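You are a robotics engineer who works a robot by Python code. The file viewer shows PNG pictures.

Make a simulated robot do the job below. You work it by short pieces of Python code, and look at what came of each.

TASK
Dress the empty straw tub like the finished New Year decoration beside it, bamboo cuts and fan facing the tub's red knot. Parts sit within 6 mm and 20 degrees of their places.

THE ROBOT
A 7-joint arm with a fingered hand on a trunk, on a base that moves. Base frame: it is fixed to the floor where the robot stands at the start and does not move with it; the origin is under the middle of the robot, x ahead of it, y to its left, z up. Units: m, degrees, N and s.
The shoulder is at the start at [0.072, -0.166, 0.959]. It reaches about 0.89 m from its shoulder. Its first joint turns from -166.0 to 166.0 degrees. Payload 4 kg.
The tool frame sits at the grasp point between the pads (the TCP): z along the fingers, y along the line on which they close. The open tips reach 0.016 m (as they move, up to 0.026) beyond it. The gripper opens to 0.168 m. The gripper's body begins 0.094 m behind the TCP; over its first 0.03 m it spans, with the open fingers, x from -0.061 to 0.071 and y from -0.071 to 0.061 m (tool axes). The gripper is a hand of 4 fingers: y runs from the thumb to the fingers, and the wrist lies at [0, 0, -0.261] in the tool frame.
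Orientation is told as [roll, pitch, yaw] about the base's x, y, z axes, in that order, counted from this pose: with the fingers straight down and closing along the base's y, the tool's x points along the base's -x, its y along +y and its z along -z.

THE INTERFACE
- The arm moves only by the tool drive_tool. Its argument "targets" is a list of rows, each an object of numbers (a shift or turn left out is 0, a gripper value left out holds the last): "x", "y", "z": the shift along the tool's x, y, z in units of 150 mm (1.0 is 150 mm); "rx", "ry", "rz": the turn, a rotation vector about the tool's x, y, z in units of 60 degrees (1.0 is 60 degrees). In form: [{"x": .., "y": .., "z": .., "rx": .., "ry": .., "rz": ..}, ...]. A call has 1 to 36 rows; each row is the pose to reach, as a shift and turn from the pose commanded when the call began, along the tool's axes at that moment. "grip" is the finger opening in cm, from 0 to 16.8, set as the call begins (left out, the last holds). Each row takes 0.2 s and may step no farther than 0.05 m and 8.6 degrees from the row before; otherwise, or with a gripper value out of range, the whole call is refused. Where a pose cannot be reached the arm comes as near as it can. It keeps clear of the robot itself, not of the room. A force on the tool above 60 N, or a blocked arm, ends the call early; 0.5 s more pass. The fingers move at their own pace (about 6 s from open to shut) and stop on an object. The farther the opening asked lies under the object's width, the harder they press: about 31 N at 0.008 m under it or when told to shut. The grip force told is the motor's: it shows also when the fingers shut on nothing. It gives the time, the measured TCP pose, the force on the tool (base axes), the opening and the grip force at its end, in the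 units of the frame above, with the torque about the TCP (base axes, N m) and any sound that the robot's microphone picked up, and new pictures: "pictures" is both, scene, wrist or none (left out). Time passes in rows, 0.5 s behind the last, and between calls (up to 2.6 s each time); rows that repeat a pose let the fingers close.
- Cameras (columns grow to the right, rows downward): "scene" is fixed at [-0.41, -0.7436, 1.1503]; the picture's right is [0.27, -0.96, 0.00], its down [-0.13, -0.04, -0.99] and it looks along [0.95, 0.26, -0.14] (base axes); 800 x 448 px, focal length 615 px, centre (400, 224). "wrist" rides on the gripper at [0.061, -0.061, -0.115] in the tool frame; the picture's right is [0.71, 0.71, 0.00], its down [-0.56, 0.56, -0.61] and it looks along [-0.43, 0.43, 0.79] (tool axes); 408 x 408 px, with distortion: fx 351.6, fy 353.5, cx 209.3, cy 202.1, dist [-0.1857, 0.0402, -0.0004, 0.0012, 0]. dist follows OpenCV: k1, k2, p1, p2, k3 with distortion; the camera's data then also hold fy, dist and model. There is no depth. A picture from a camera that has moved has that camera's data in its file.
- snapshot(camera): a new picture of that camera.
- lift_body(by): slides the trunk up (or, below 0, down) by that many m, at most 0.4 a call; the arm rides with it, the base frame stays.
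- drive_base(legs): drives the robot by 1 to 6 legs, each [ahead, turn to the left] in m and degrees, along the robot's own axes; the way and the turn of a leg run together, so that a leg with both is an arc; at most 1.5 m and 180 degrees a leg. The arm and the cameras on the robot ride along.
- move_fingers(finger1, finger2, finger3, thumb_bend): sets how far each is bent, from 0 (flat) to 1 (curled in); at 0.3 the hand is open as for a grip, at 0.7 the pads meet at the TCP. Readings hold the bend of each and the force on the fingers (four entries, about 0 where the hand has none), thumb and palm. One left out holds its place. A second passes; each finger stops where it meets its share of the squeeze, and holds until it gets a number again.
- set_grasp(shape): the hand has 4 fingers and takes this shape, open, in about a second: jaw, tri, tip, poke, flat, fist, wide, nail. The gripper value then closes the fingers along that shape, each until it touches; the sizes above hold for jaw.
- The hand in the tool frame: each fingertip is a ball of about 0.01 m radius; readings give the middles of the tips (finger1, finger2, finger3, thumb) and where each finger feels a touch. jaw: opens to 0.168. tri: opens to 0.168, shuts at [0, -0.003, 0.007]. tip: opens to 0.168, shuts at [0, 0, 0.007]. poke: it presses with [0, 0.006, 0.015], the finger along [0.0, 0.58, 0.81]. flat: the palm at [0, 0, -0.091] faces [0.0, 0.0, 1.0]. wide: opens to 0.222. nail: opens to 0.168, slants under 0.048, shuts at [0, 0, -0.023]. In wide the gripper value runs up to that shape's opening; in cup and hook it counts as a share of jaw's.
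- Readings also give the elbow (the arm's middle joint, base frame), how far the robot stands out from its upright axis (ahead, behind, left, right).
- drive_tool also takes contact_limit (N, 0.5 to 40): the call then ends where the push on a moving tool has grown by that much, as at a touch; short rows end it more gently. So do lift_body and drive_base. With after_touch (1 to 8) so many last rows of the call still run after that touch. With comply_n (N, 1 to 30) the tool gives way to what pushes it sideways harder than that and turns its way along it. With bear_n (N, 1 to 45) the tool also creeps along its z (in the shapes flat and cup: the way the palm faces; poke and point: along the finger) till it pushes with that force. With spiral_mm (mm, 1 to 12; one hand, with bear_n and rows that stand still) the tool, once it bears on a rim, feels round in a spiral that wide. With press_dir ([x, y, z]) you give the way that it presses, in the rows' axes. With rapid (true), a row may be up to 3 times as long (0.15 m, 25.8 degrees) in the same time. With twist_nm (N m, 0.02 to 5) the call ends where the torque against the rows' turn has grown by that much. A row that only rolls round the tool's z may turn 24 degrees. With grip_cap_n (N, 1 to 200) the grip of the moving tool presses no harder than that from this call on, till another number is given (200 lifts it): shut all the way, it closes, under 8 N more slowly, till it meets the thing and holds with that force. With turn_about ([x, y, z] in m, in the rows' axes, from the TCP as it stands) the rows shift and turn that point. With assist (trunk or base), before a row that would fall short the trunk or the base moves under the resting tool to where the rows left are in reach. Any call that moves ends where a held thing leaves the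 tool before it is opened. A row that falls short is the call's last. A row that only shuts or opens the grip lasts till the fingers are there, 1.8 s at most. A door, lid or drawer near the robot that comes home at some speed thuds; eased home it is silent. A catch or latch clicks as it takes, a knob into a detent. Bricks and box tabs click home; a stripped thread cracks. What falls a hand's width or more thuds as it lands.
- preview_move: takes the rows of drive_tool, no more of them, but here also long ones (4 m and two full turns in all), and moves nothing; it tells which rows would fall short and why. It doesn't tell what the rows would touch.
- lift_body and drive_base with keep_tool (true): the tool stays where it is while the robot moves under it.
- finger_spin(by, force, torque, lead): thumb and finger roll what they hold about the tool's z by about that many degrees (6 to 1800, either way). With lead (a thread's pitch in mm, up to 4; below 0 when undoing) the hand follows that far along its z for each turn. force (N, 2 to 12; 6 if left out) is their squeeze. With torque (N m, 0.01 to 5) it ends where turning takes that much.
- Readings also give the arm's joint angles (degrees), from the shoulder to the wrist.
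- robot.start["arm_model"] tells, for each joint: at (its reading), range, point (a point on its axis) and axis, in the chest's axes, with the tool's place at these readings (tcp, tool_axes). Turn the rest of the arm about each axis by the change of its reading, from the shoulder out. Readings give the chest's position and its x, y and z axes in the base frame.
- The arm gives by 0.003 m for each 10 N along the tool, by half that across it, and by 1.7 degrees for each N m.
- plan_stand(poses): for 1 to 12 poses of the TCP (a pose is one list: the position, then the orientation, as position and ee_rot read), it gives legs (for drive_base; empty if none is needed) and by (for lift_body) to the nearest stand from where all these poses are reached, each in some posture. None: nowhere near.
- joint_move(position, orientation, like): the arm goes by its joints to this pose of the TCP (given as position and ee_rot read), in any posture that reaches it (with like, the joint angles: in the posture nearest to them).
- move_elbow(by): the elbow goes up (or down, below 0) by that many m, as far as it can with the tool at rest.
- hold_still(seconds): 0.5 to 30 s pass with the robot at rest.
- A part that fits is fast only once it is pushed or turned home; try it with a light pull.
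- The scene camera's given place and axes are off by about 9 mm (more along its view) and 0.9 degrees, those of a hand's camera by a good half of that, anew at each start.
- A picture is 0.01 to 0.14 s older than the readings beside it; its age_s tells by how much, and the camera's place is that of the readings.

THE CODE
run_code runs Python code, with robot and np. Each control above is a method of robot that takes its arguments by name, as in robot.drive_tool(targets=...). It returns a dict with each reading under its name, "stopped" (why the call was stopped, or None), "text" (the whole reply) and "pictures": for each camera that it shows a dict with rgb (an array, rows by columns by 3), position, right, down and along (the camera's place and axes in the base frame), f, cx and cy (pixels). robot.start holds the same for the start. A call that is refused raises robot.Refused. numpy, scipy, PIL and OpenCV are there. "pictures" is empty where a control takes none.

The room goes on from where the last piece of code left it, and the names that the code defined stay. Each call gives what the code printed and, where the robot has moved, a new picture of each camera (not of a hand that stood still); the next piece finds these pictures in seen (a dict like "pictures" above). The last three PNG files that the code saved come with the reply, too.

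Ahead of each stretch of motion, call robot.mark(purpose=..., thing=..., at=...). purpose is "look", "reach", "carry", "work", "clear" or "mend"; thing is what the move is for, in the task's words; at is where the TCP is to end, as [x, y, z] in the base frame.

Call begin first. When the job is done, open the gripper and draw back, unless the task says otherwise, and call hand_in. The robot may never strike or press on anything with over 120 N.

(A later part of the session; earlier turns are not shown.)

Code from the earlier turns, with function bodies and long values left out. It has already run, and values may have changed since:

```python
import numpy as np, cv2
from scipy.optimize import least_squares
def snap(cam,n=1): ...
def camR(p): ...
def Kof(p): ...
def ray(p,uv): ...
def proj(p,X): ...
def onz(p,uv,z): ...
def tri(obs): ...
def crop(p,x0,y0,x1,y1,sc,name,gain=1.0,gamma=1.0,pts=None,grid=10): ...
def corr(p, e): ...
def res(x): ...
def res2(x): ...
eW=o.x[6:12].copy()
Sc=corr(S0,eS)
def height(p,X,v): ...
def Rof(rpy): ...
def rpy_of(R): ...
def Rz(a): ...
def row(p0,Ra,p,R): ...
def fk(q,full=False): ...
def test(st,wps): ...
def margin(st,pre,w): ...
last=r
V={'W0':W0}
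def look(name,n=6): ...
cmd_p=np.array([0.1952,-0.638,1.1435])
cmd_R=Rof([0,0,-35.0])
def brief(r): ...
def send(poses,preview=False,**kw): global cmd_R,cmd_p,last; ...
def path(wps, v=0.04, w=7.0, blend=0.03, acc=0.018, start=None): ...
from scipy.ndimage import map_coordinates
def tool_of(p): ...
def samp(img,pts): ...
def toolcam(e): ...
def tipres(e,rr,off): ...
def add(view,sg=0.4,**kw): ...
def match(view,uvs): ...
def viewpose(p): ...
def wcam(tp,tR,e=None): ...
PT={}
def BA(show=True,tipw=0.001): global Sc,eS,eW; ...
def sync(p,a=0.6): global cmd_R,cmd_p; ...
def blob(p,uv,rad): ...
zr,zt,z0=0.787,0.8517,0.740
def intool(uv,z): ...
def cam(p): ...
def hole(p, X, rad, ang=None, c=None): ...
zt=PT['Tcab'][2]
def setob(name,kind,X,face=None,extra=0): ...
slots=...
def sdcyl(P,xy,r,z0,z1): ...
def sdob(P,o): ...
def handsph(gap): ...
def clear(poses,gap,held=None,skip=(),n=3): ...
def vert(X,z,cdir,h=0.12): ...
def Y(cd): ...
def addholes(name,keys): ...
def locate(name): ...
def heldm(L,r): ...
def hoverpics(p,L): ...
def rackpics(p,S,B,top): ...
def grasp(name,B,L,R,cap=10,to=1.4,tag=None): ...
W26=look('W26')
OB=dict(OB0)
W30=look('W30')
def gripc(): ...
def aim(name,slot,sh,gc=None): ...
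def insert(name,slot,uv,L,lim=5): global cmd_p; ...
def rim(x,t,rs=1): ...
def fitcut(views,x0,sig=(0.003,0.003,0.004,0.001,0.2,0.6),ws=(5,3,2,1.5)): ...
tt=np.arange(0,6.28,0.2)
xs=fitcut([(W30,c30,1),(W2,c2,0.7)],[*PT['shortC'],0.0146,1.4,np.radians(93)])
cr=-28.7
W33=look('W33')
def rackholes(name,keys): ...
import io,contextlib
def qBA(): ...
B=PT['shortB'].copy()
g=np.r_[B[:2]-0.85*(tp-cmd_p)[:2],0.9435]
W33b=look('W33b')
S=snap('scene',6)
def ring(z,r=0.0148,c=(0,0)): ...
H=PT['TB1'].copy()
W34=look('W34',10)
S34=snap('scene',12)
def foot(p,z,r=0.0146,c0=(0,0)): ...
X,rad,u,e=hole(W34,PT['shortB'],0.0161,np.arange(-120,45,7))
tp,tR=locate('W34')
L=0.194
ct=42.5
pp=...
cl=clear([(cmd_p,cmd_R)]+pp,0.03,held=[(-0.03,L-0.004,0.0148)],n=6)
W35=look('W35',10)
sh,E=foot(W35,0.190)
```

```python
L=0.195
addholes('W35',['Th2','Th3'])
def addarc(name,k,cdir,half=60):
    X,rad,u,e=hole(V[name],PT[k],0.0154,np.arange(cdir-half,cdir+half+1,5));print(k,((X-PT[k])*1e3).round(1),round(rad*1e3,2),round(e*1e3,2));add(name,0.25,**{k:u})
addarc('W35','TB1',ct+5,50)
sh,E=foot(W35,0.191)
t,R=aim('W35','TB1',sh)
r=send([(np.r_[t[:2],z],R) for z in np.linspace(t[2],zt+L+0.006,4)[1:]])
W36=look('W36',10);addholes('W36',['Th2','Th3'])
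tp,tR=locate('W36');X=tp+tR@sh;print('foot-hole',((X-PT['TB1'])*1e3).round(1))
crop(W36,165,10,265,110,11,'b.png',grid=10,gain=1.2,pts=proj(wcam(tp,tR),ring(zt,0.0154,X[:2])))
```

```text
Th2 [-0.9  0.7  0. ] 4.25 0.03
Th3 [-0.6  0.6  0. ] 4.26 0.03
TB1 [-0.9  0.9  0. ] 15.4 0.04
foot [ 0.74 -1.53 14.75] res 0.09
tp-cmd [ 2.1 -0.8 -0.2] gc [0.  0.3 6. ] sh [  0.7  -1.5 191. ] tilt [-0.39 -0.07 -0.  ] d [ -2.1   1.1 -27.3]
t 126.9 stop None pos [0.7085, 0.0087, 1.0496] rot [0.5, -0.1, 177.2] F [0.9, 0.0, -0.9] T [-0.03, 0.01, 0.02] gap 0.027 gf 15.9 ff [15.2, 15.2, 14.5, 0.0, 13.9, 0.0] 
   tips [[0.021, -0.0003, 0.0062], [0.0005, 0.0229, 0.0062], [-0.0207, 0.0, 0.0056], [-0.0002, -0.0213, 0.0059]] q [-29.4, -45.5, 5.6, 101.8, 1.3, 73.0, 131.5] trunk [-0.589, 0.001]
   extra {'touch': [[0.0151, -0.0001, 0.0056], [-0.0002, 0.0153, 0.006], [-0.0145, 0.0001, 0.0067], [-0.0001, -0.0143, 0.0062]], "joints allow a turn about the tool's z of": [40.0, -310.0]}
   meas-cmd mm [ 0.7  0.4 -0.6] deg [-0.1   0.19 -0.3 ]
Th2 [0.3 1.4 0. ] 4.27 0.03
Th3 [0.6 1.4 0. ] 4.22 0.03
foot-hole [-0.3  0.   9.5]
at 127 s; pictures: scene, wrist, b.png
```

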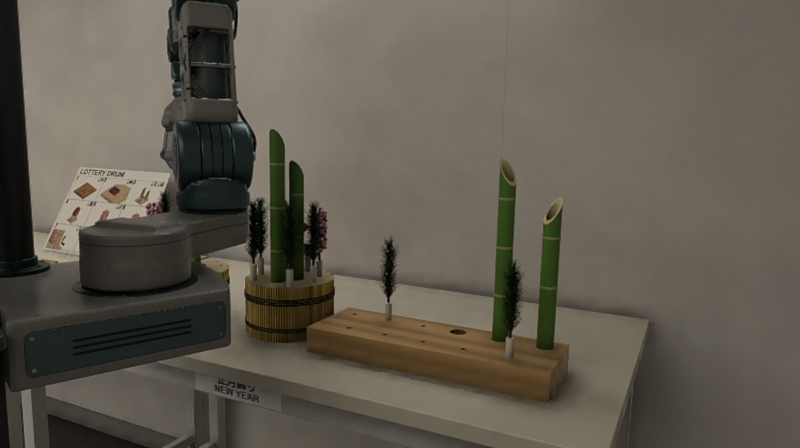

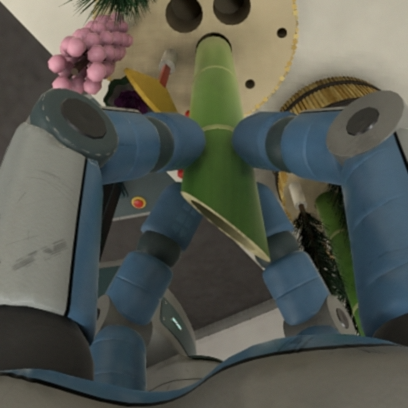

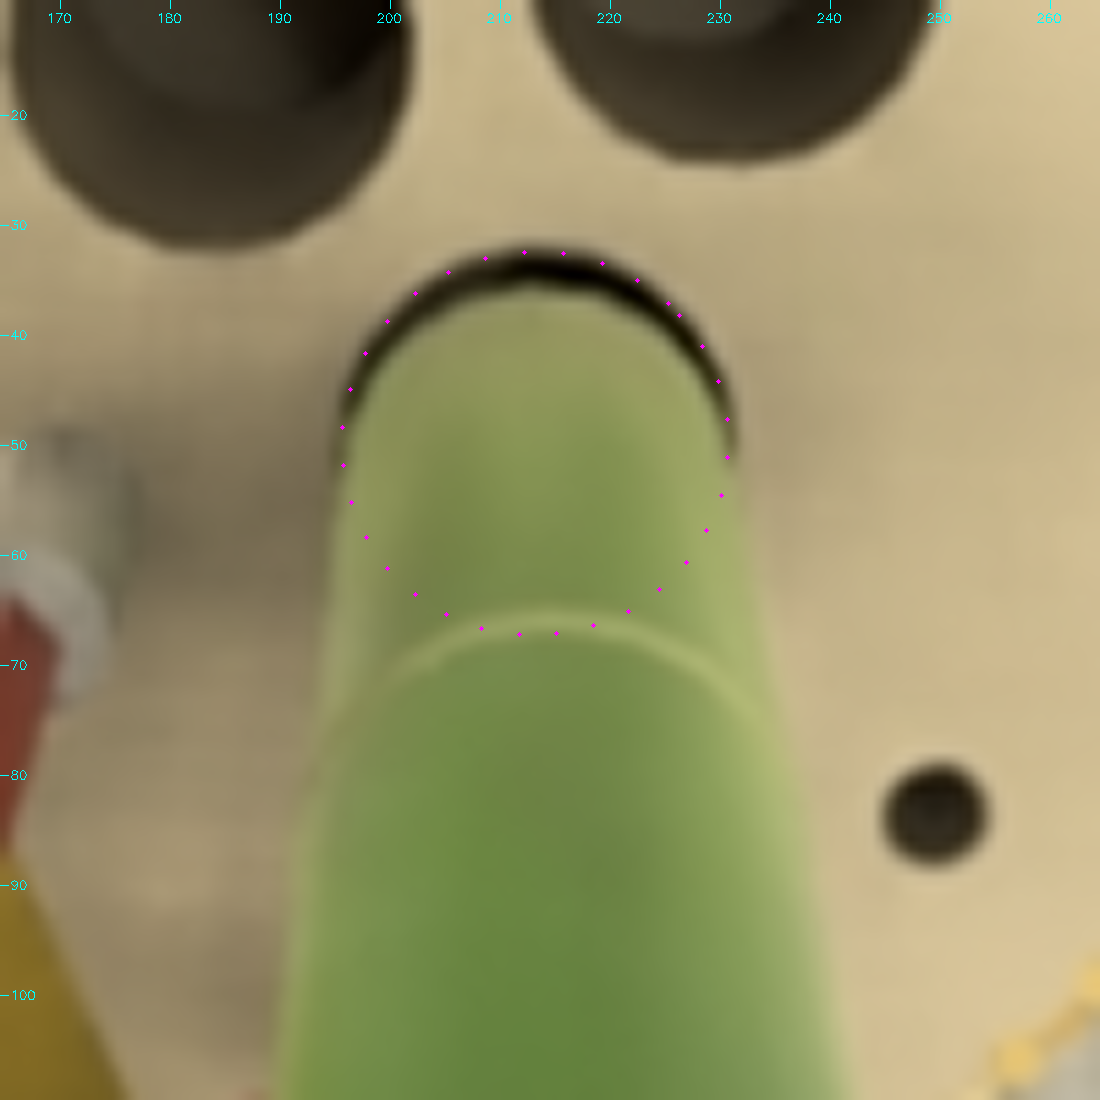

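```python
def sink(t,R,zend,lim=6):
    n=int(np.ceil((t[2]-zend)/0.005))
    r=send([(np.r_[t[:2],z],R) for z in np.linspace(t[2],zend,n+1)[1:]],contact_limit=lim)
    if r['stopped']: cmd_p[2]=r['position'][2]-0.0005
    return r
r=sink(cmd_p+[0.0003,0.0001,0],cmd_R.copy(),zt+L-0.063)
print('depth',zt+L-r['position'][2])
W37=look('W37')
crop(W37,0,0,408,408,3,'a.png',grid=20,gain=1.1)
```

```text
t 130.4 stop stopped in row 14: the force on the tool changed by as much as was asked; the commanded pose now lies on the row's line, as far along as the tool got pos [0.7086, 0.0083, 0.9835] rot [0.4, -0.1, 177.2] F [-0.8, 0.8, 0.9] T [0.04, 0.04, 0.01] gap 0.0272 gf 16.4 ff [15.0, 16.5, 14.4, 0.1, 13.1, 0.0] 
   tips [[0.021, -0.0003, 0.0062], [-0.0004, 0.021, 0.0054], [-0.0207, 0.0, 0.0056], [-0.0002, -0.0213, 0.0059]] q [-26.1, -49.8, 11.1, 108.5, 0.6, 60.8, 133.1] trunk [-0.589, 0.001]
   extra {'touch': [[0.0145, 0.0007, 0.0058], [-0.0006, 0.0152, 0.0063], [-0.0153, 0.0004, 0.0069], [-0.0001, -0.0154, 0.0057]], "joints allow a turn about the tool's z of": [40.0, -310.0], 'stopped in row 14': "the force on the tool changed by as much as was asked; the commanded pose now lies on the row's line, as far along as the tool got"}
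   meas-cmd mm [ 0.5 -0.1  2.3] deg [-0.    0.19 -0.3 ]
depth 0.0607113147092333
at 130 s; pictures: scene, wrist, a.png
```

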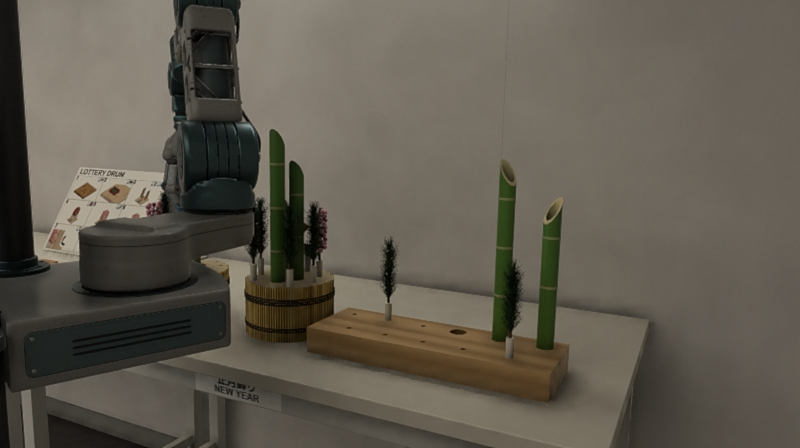

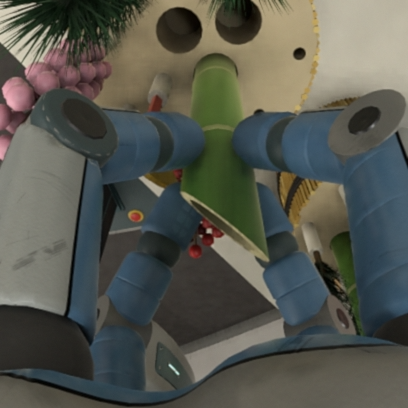

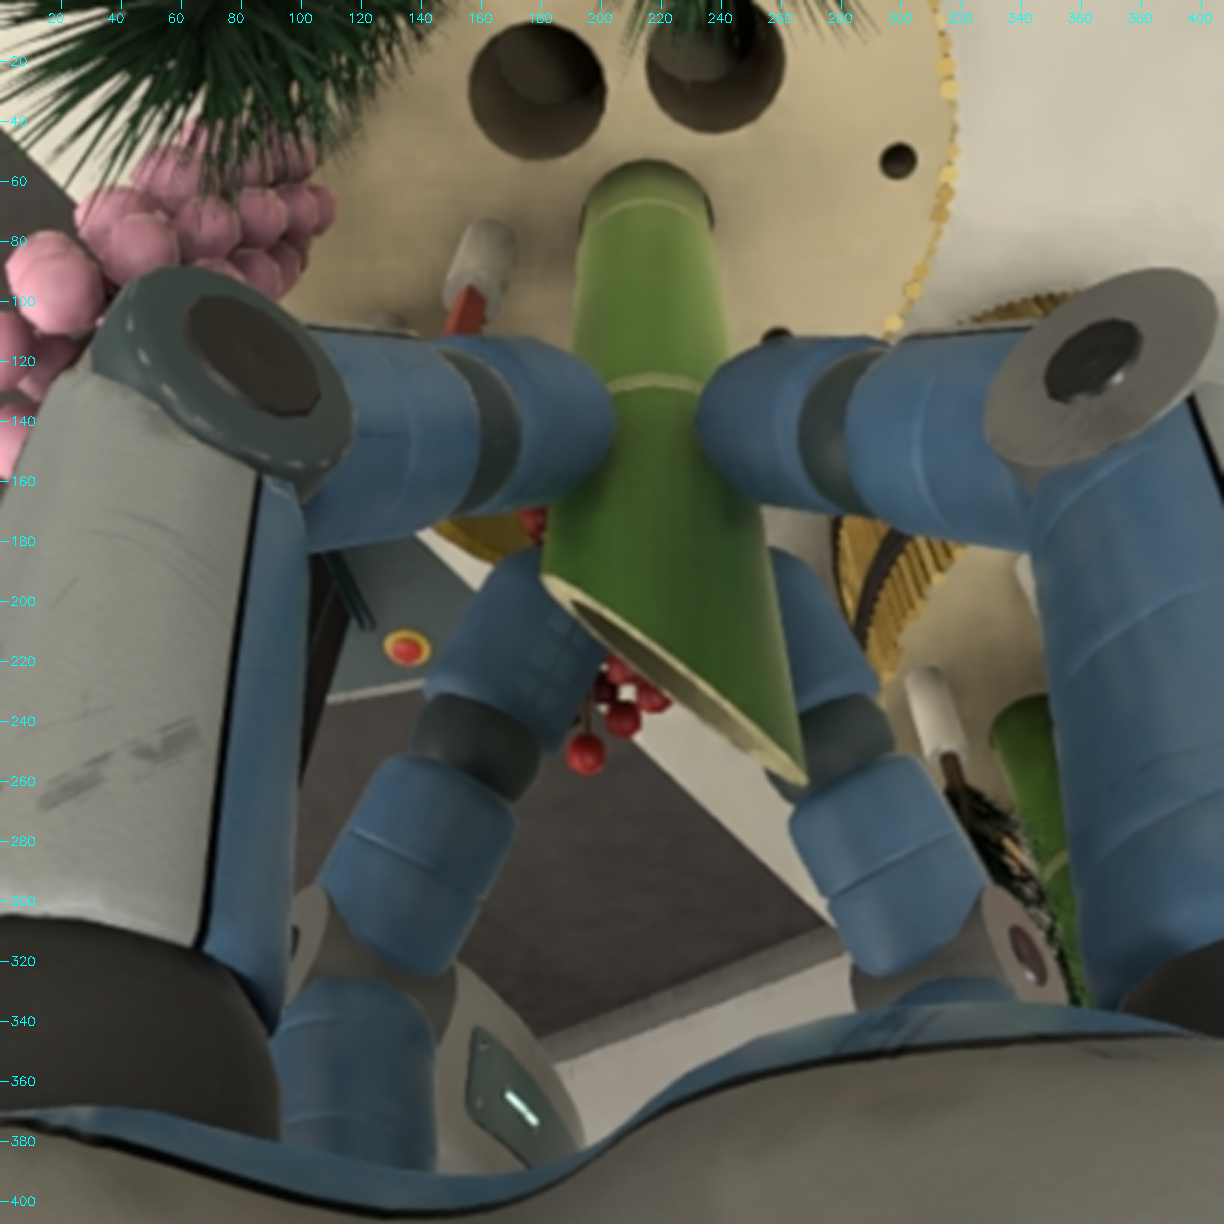

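```python
setob('short','short',PT['TB1'],171)
p0=cmd_p.copy();Rr=cmd_R.copy();B=PT['p2_b'].copy();cd=62.5
pp=path([(p0+[0,0,0.10],Y(ct)),((0.815,-0.11,1.085),Y(48)),((0.805,-0.32,1.06),Y(56)),((B[0],B[1],1.03),Y(cd)),((B[0],B[1],0.995),Y(cd))],blend=[0.035,0.08,0.08,0.025],v=0.045,acc=0.012)
print(clear([(cmd_p,cmd_R)]+pp[:1],0.042,n=4),clear(pp[:2],0.05,n=4))
cl=clear(pp[1:],0.056,n=5);print(len(pp),cl,np.array([p for p,R in pp[:4]])-p0)
assert cl[0][1]>2
robot.mark(purpose='clear',thing='short bamboo',at=[float(v) for v in p0+[0,0,0.09]])
r=send([(p0,Rr)],grip=4.1)
robot.mark(purpose='reach',thing='third pine sprig',at=[float(B[0]),float(B[1]),zr+0.141])
r=send(pp,grip=5.4)
W38=look('W38');S38=snap('scene',6)
rackpics(W38,S38,B,0.14)
```

```text
[('fan', 1.0), ('berry', 1.1), ('p1', 1.4), ('short', 2.6)] [('p1', 3.3), ('berry', 5.9), ('short', 6.6), ('fan', 9.2)]
18 [('short', 9.6), ('p1', 10.8), ('plum', 19.8), ('berry', 24.1), ('p3', 27.5)] [[ 0.          0.          0.00813113]
 [ 0.          0.          0.02787816]
 [ 0.          0.          0.05924109]
 [ 0.01063266 -0.0117759   0.09636118]]
t 131.4 stop None pos [0.7087, 0.0081, 0.9832] rot [0.5, -0.1, 177.2] F [0.4, 0.5, -0.7] T [0.03, -0.02, 0.01] gap 0.0425 gf 0.0 ff [0.0, 0.1, 0.0, 0.1, 0.0, 0.0] 
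   tips [[0.03, -0.0001, 0.0056], [0.0001, 0.0301, 0.0065], [-0.0288, -0.0009, 0.0063], [0.0001, -0.0298, 0.0049]] q [-26.1, -49.8, 11.1, 108.6, 0.7, 60.8, 133.0] trunk [-0.589, 0.001]
   extra {'mean force': [0.19, -0.02, 0.75], "joints allow a turn about the tool's z of": [40.0, -310.0]}
   meas-cmd mm [ 0.6 -0.3  0.2] deg [-0.1   0.19 -0.3 ]
t 135.5 stop None pos [0.6936, -0.4294, 0.996] rot [-0.1, -0.2, -162.7] F [0.2, -0.2, 0.2] T [-0.01, -0.04, -0.03] gap 0.0565 gf 0.1 ff [0.0, 0.0, 0.0, 0.0, 0.1, 0.0] 
   tips [[0.0378, -0.0001, 0.0059], [-0.0007, 0.0365, 0.0056], [-0.0363, 0.0005, 0.006], [0.0001, -0.037, 0.0071]] q [18.3, -35.1, 6.0, 112.6, -0.1, 61.5, 54.6] trunk [-0.589, 0.001]
   extra {"joints allow a turn about the tool's z of": [130.0, -230.0]}
   meas-cmd mm [0.4 1.6 1. ] deg [ 0.04  0.22 -0.2 ]
at 135 s; pictures: scene, wrist, a.png, b.png
```

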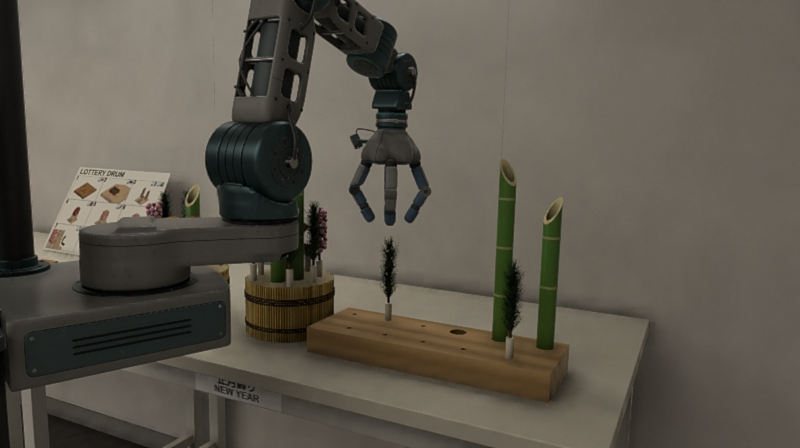

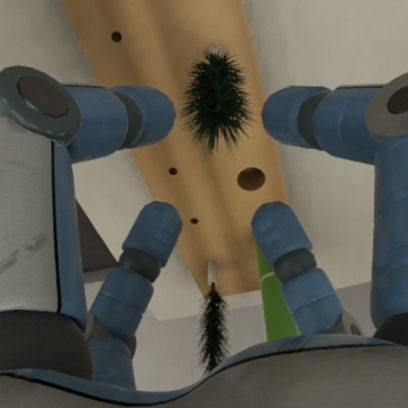

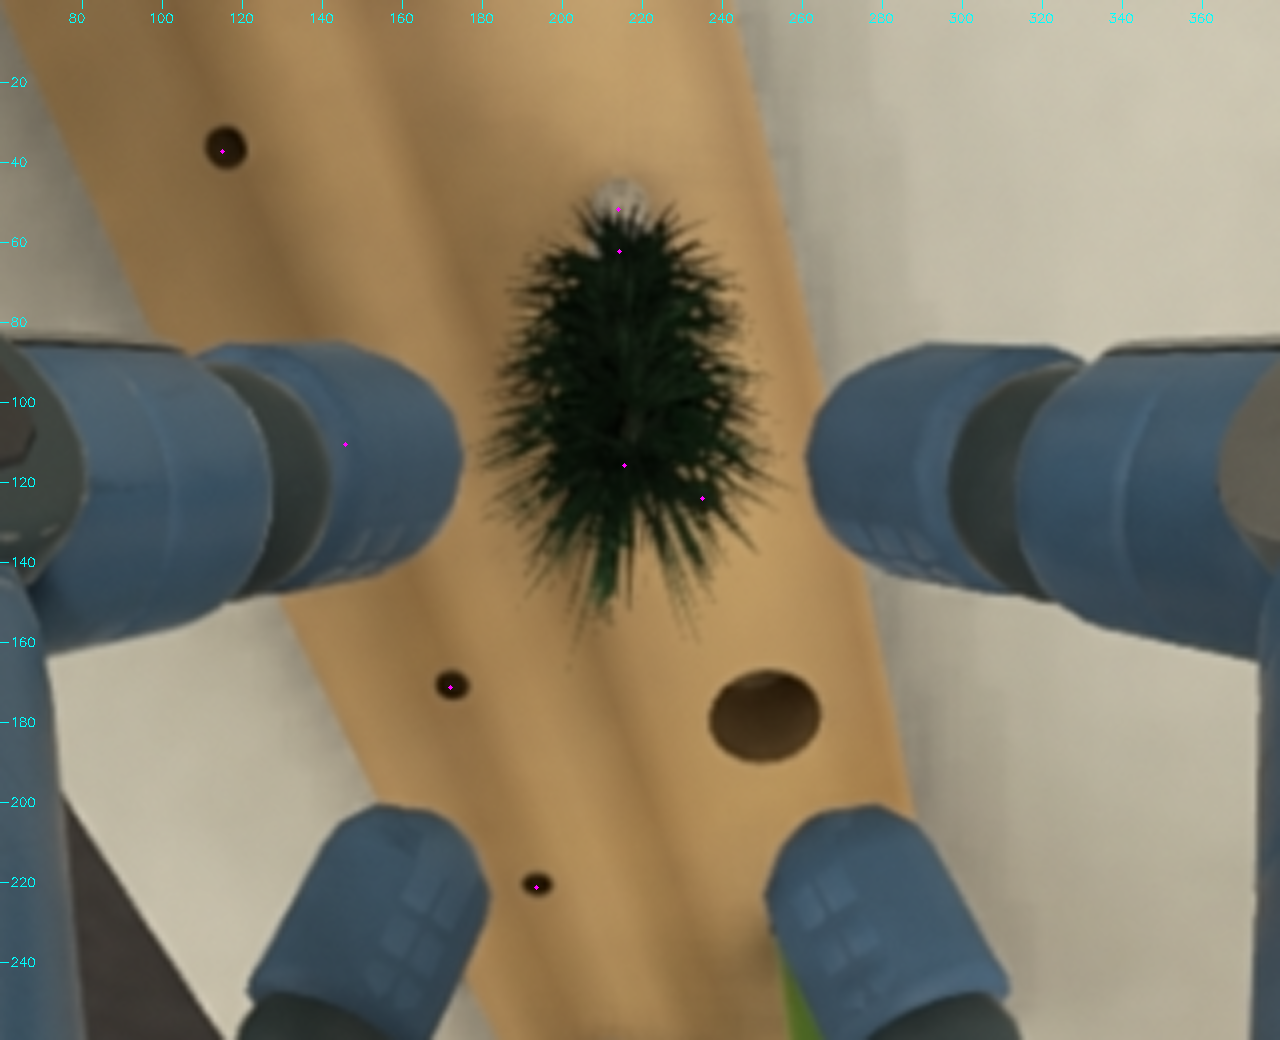

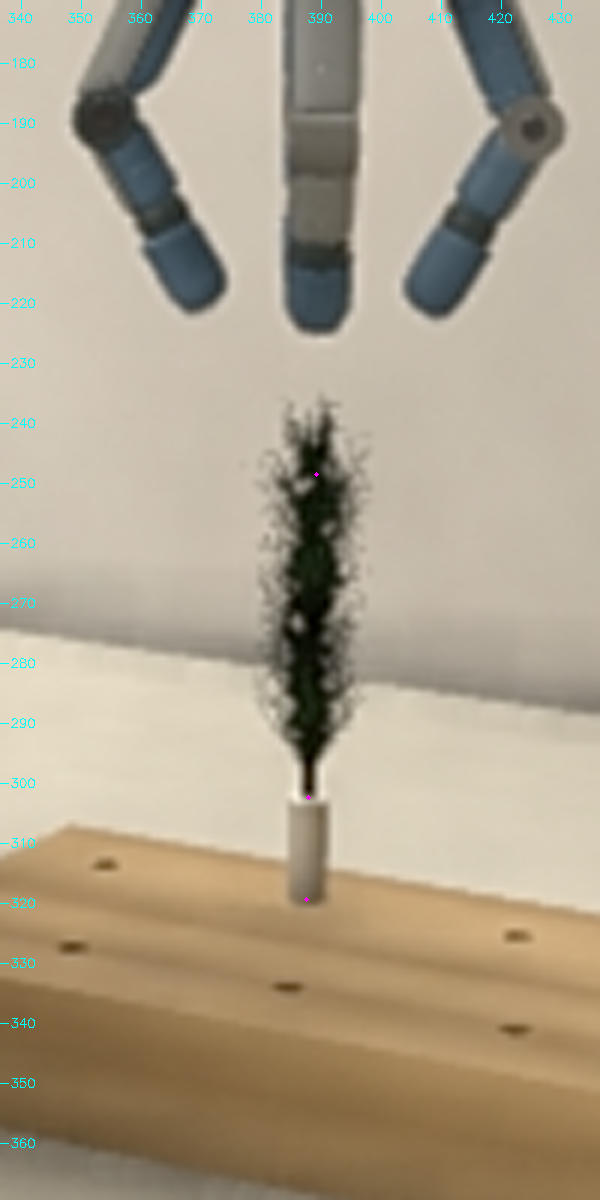

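```python
rackholes('W38',['berry','plum','fan']);add('W38',0.4,p2_b=(215,51))
g=grasp('W38',B,0.141,Y(cd),to=2.4)
assert min(np.array(last['finger forces'])[[0,1,2,4]])>5 and 0.037<last['finger_gap']<0.044
OB.pop('p2')
L=0.141;H=PT['Th3'].copy()
pp=path([(g+[0,0,0.10],Y(cd)),((0.82,-0.35,1.085),Y(cd)),((0.825,-0.15,1.105),Y(cd)),((H[0],H[1],1.10),Y(cd)),((H[0],H[1],zt+L+0.04+0.035),Y(cd))],blend=[0.04,0.08,0.08,0.028],v=0.04,acc=0.012)
cl=clear([(cmd_p,cmd_R)]+pp,0.041,held=heldm(L,0.022),n=5);print(len(pp),cl)
assert cl[0][1]>2
robot.mark(purpose='carry',thing='third pine sprig to the back hole on the berry side',at=[float(H[0]),float(H[1]),float(zt+L)])
r=send(pp)
W39=look('W39');hoverpics(W39,L)
```

```text
berry [1.  0.2 0. ] 0.06
plum [1.  0.4 0. ] 0.03
fan [0.7 0.4 0. ] 0.03
tp-cmd [-0.1  1.2  1.5]
t 136.7 stop None pos [0.6926, -0.4328, 0.9287] rot [-0.1, -0.2, -162.7] F [0.0, 0.8, -0.5] T [0.0, 0.02, -0.01] gap 0.0565 gf 0.0 ff [0.0, 0.0, 0.0, 0.0, 0.0, 0.1] 
   tips [[0.0378, -0.0001, 0.0059], [-0.0007, 0.0365, 0.0056], [-0.0363, 0.0005, 0.006], [0.0001, -0.037, 0.0071]] q [18.4, -35.0, 13.2, 118.2, 0.0, 48.7, 54.3] trunk [-0.589, 0.001]
   extra {"joints allow a turn about the tool's z of": [130.0, -230.0]}
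   meas-cmd mm [-0.6 -0.9  0.7] deg [ 0.04  0.22 -0.2 ]
t 137.8 stop None pos [0.6929, -0.433, 0.9284] rot [-0.1, -0.2, -162.7] F [-0.1, -0.5, -0.5] T [0.01, 0.02, 0.0] gap 0.0444 gf 9.8 ff [8.7, 9.0, 8.1, 0.1, 8.0, 0.0] 
   tips [[0.0293, 0.0001, 0.006], [-0.0007, 0.0299, 0.006], [-0.0301, -0.0003, 0.006], [-0.0001, -0.0293, 0.0062]] q [18.4, -35.0, 13.2, 118.3, 0.0, 48.6, 54.3] trunk [-0.589, 0.001]
   extra {'mean force': [0.25, 0.18, 0.82], 'touch': [[0.0227, -0.0012, 0.0061], [0.0009, 0.0237, 0.0064], [-0.0231, 0.0008, 0.0051], [-0.0014, -0.0212, 0.0055]], "joints allow a turn about the tool's z of": [130.0, -230.0]}
   meas-cmd mm [-0.3 -1.1  0.4] deg [ 0.04  0.22 -0.2 ]
Traceback (most recent call last):
  File "code63", line 4, in <module>
    assert min(np.array(last['finger forces'])[[0,1,2,4]])>5 and 0.037<last['finger_gap']<0.044
           ^^^^^^^^^^^^^^^^^^^^^^^^^^^^^^^^^^^^^^^^^^^^^^^^^^^^^^^^^^^^^^^^^^^^^^^^^^^^^^^^^^^^
AssertionError
at 138 s; pictures: scene, wrist, a.png, b.png
```

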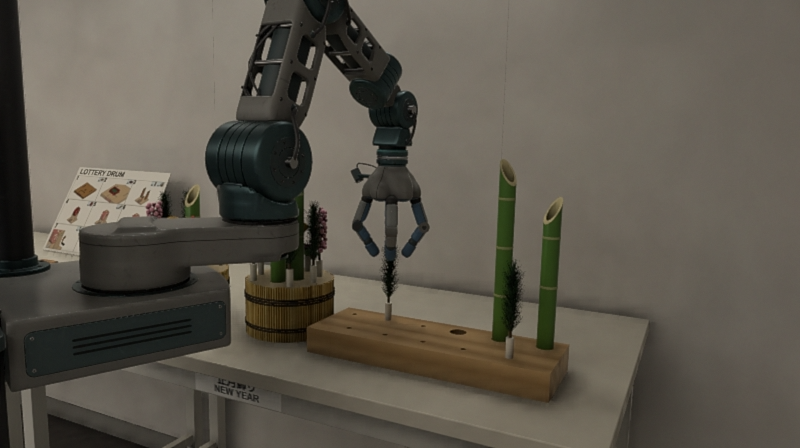

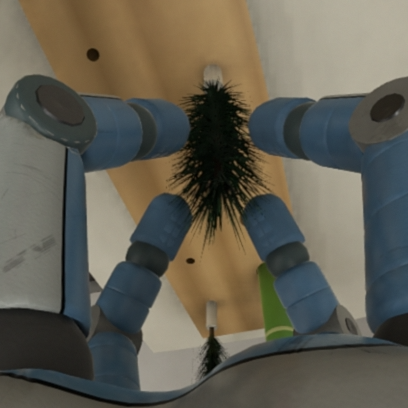

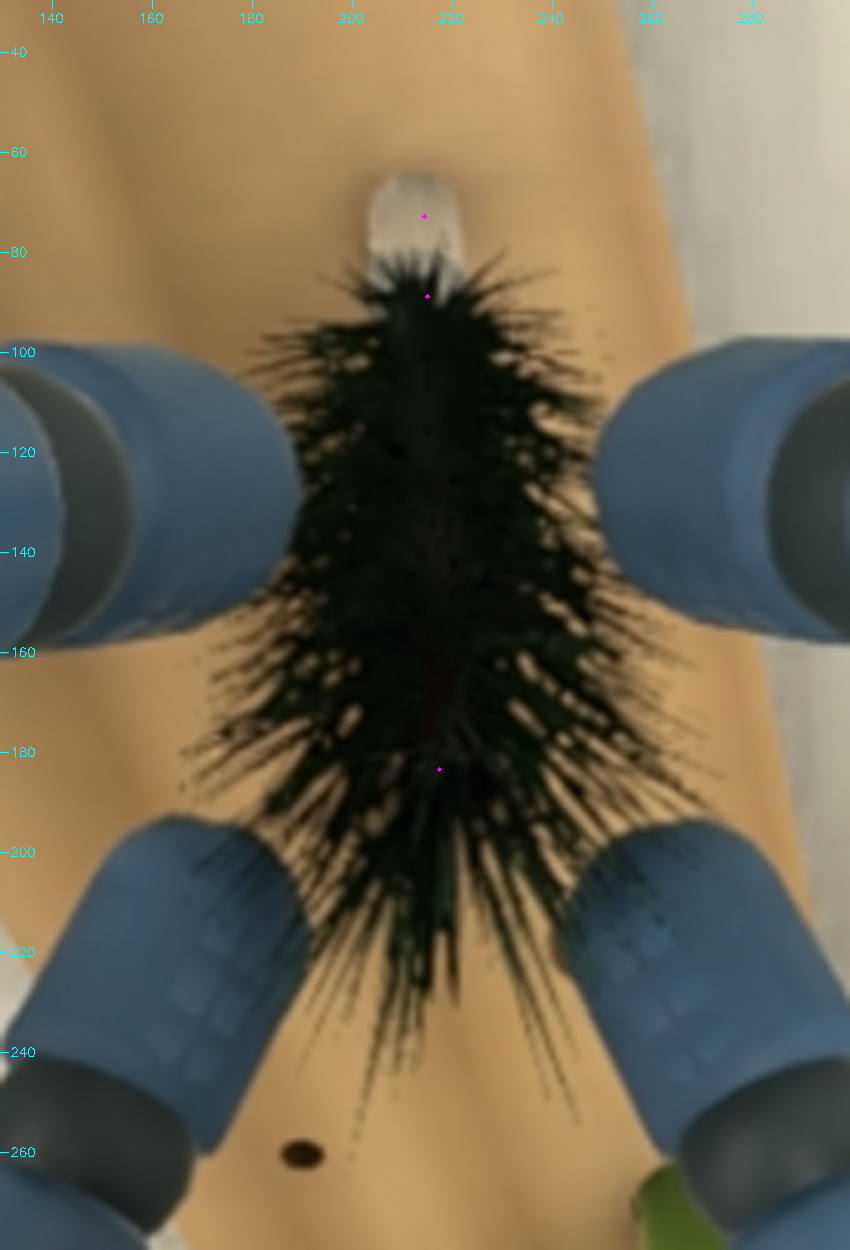

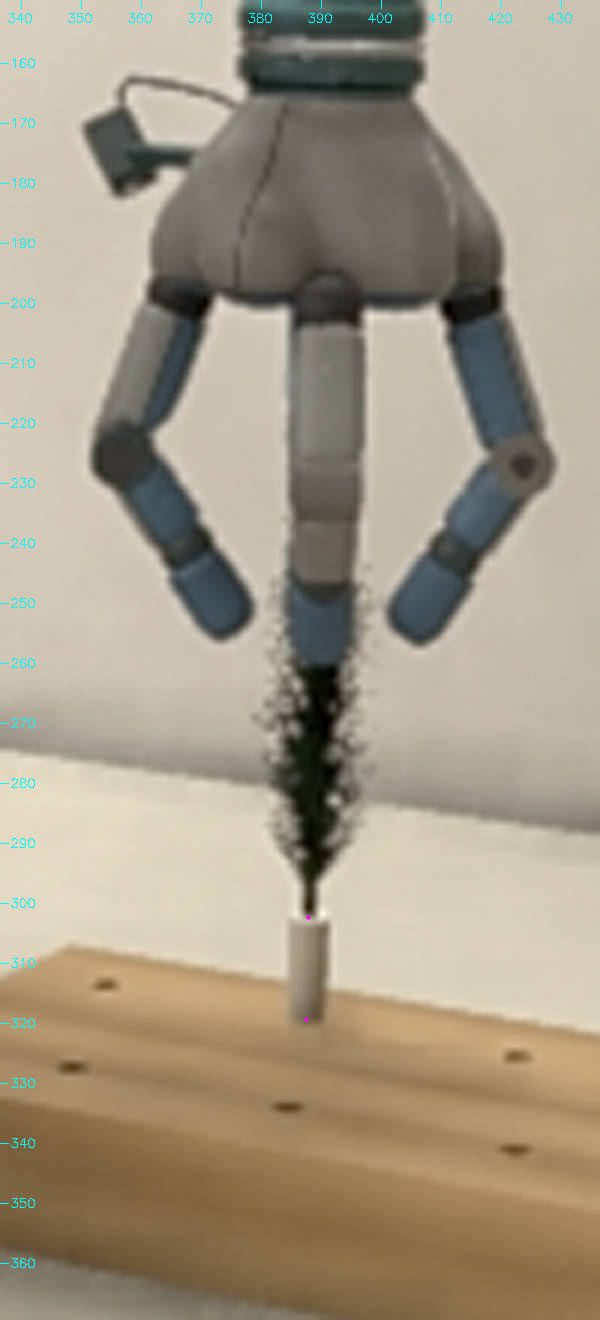

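```python
OB.pop('p2')
L=0.1405;H=PT['Th3'].copy()
pp=path([(g+[0,0,0.10],Y(cd)),((0.82,-0.35,1.085),Y(cd)),((0.825,-0.15,1.105),Y(cd)),((H[0],H[1],1.10),Y(cd)),((H[0],H[1],zt+L+0.04+0.035),Y(cd))],blend=[0.04,0.08,0.08,0.028],v=0.04,acc=0.012)
cl=clear([(cmd_p,cmd_R)]+pp,0.041,held=heldm(L,0.022),n=5);print(len(pp),cl)
assert cl[0][1]>2
robot.mark(purpose='carry',thing='third pine sprig to the back hole on the berry side',at=[float(H[0]),float(H[1]),float(zt+L)])
r=send(pp)
W39=look('W39');hoverpics(W39,L)
```

```text
19 [('MTcab', 19.0), ('short', 23.8), ('tub', 30.5), ('MTh1', 38.3), ('p3', 43.7)]
t 142.0 stop None pos [0.7619, -0.0254, 1.0663] rot [0.0, -0.2, -162.7] F [0.7, -0.4, -1.2] T [0.01, -0.01, -0.03] gap 0.0444 gf 10.0 ff [8.4, 8.9, 7.9, 0.0, 8.0, 0.1] 
   tips [[0.0293, 0.0001, 0.006], [-0.0007, 0.0299, 0.006], [-0.0301, -0.0003, 0.006], [-0.0001, -0.0293, 0.0062]] q [-22.5, -45.0, 12.8, 89.4, 0.0, 77.9, 105.2] trunk [-0.589, 0.001]
   extra {'touch': [[0.023, -0.0008, 0.0061], [0.0005, 0.024, 0.0065], [-0.023, 0.0012, 0.0055], [-0.0007, -0.0219, 0.0059]], "joints allow a turn about the tool's z of": [70.0, -280.0]}
   meas-cmd mm [ 0.8 -0.2  1.6] deg [-0.06  0.19 -0.2 ]
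at 142 s; pictures: scene, wrist, a.png, b.png
```

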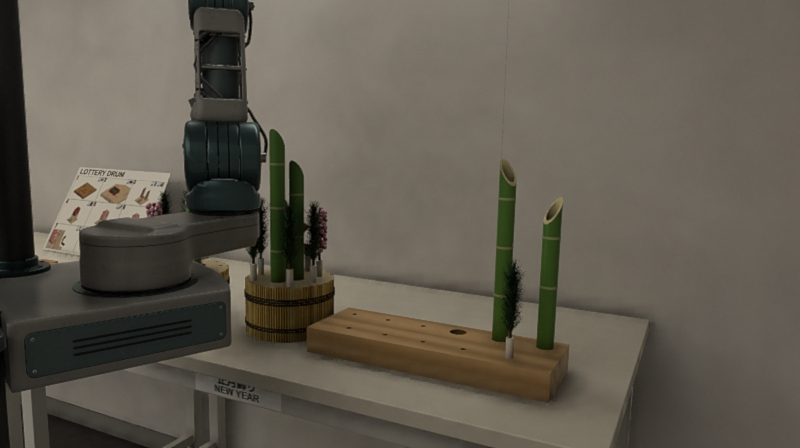

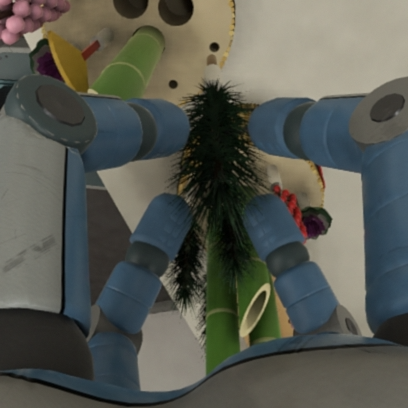

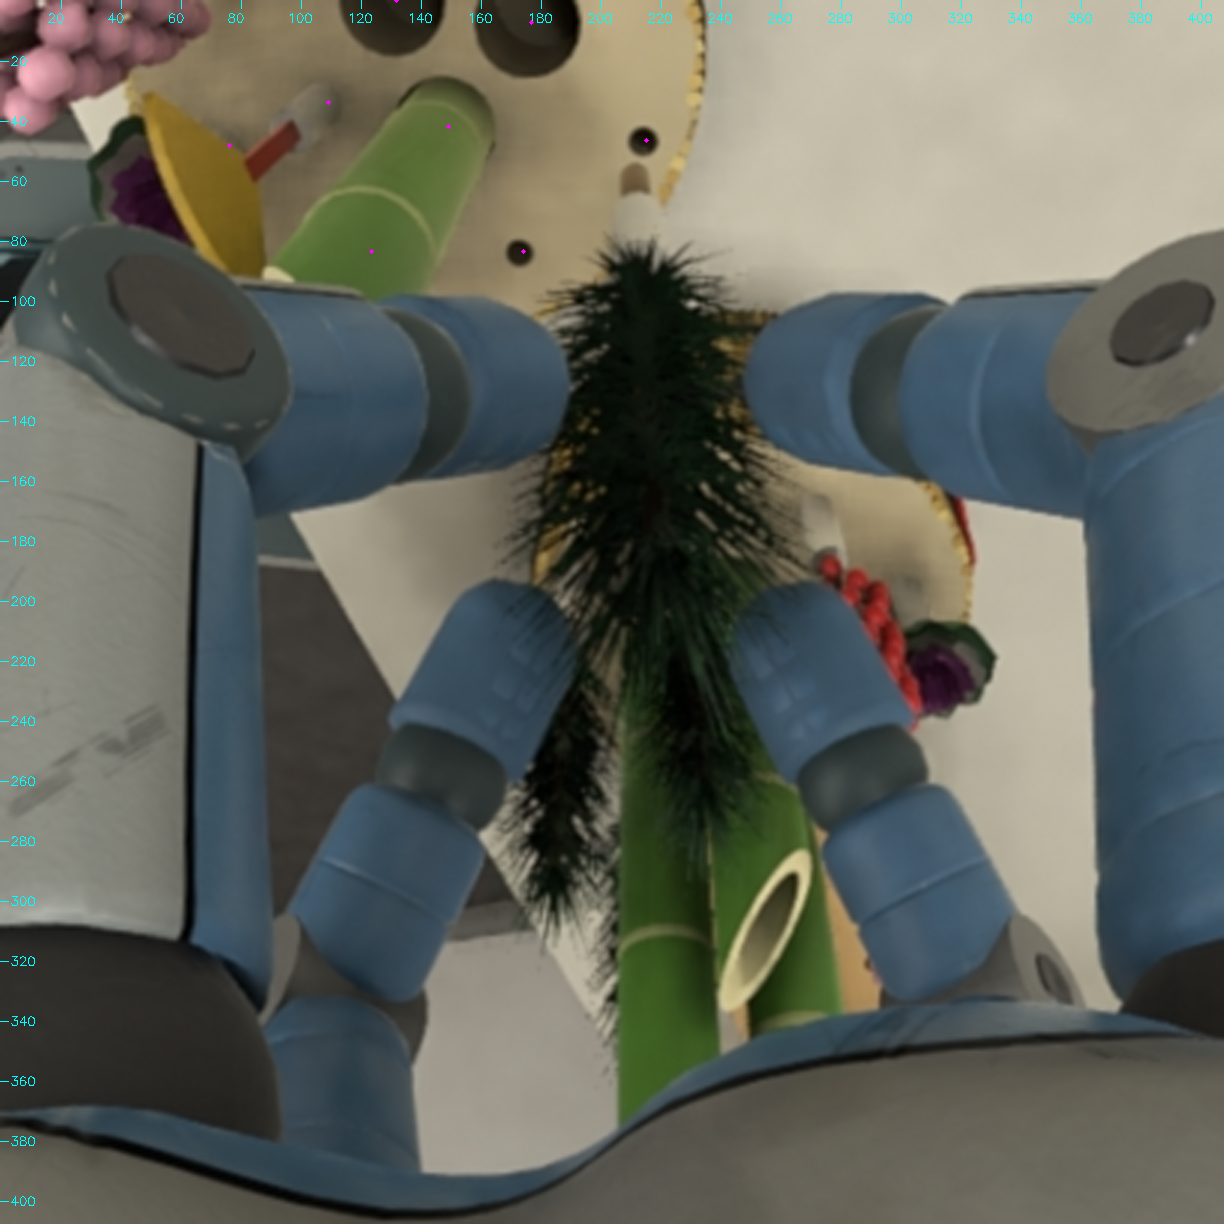

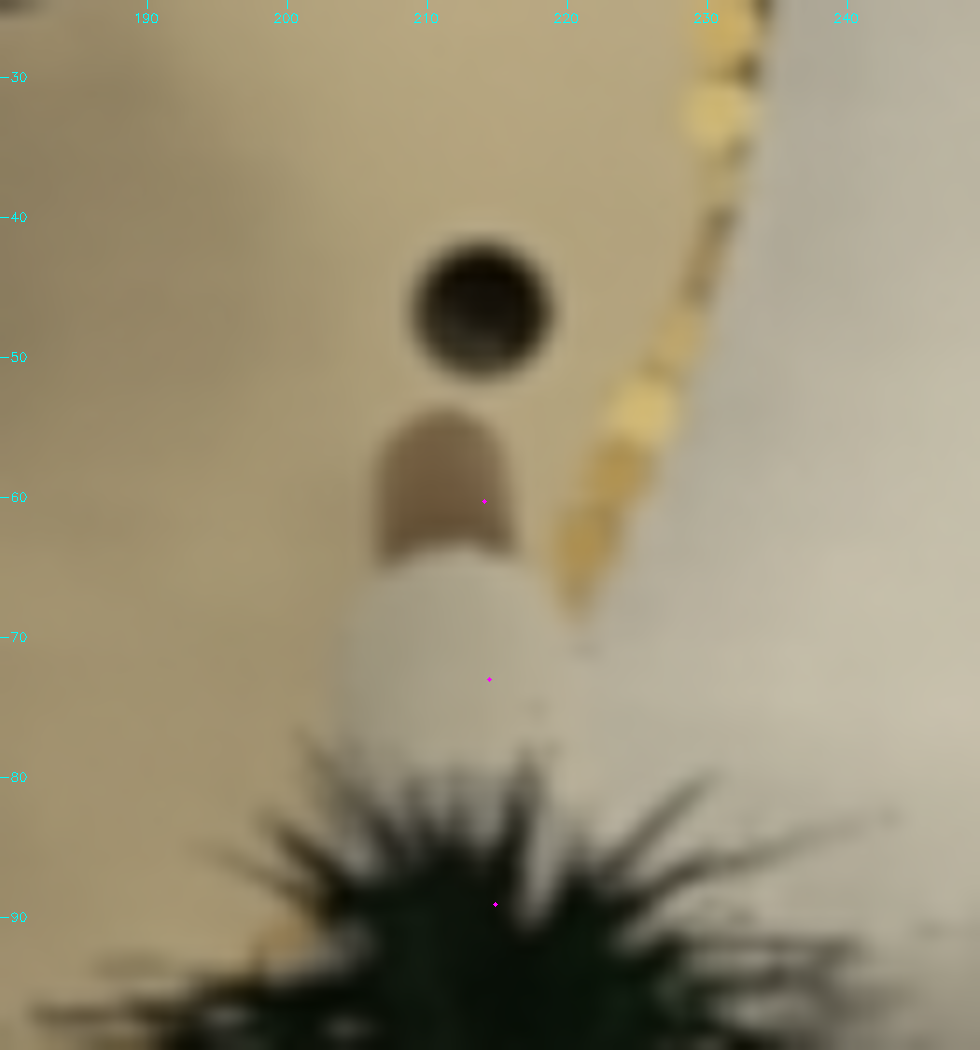

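```python
addholes('W39',['Th2','Th3'])
insert('W39','Th3',(211.1,58.3),L)
W40=look('W40')
crop(W40,40,0,340,260,4,'a.png',grid=20,gain=1.1)
c39=wcam(*locate('W39'));c26=wcam(*locate('W26'))
xms=fitcut([(W39,c39,1)],[*OB['MTB1'][1][:2],zt+0.157,0.0148,1.5,np.radians(-11)],sig=(0.001,0.001,0.005,0.0002,0.03,0.5))
xmm=fitcut([(W26,c26,1.3)],[*OB['MTB3'][1][:2],zt+0.217,0.0148,1.5,np.radians(-11)],sig=(0.001,0.001,0.005,0.0002,0.03,0.5))
print('model cut heights',xms[2]-zt,xmm[2]-zt,OB['MTB1'][1],OB['MTB3'][1],'mine short',0.965-0.9436+0.9835-zt)
crop(W39,215,265,295,355,8,'b.png',pts=proj(c39,rim(xms,tt)))
```

```text
Th2 [-1.4  0.   0. ] 4.2 0.03
Th3 [-1.1 -0.1  0. ] 4.27 0.03
tp-cmd [-0.1 -0.8  1.5] gc [-0.2  0.7  6. ] sh [ -0.6  -2.9 174.5] tilt [-1.13 -0.57 -0.  ] d [  0.1   1.6 -42.1]
t 145.5 stop None pos [0.762, -0.024, 0.9891] rot [1.1, 0.2, -162.7] F [-1.2, -0.9, 3.6] T [0.03, 0.05, 0.02] gap 0.044 gf 9.4 ff [8.6, 8.9, 8.4, 0.0, 7.4, 0.0] 
   tips [[0.0293, 0.0001, 0.006], [-0.0007, 0.0299, 0.006], [-0.0301, -0.0003, 0.006], [-0.0001, -0.0293, 0.0062]] q [-21.4, -47.8, 17.3, 98.8, 2.7, 64.1, 104.5] trunk [-0.589, 0.001]
   extra {'touch': [[0.0233, -0.0017, 0.0056], [0.001, 0.023, 0.0062], [-0.0235, 0.0004, 0.0057], [-0.0002, -0.0221, 0.0065]], "joints allow a turn about the tool's z of": [70.0, -280.0]}
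   meas-cmd mm [ 0.8 -0.4  0.9] deg [ 0.14  0.05 -0.2 ]
seat z expected 0.9897113147092333
[ 0.7136 -0.1933  1.0067  0.015   1.4941] face -10.0 med res 0.25
[ 0.7063 -0.2337  1.0682  0.015   1.4869] face -10.2 med res 0.21
model cut heights 0.1574584184255755 0.2190158186228125 [ 0.71341568 -0.19347218  0.84921131] [ 0.7058346  -0.23253565  0.84921131] mine short 0.15568868529076674
at 146 s; pictures: scene, wrist, a.png, b.png
```

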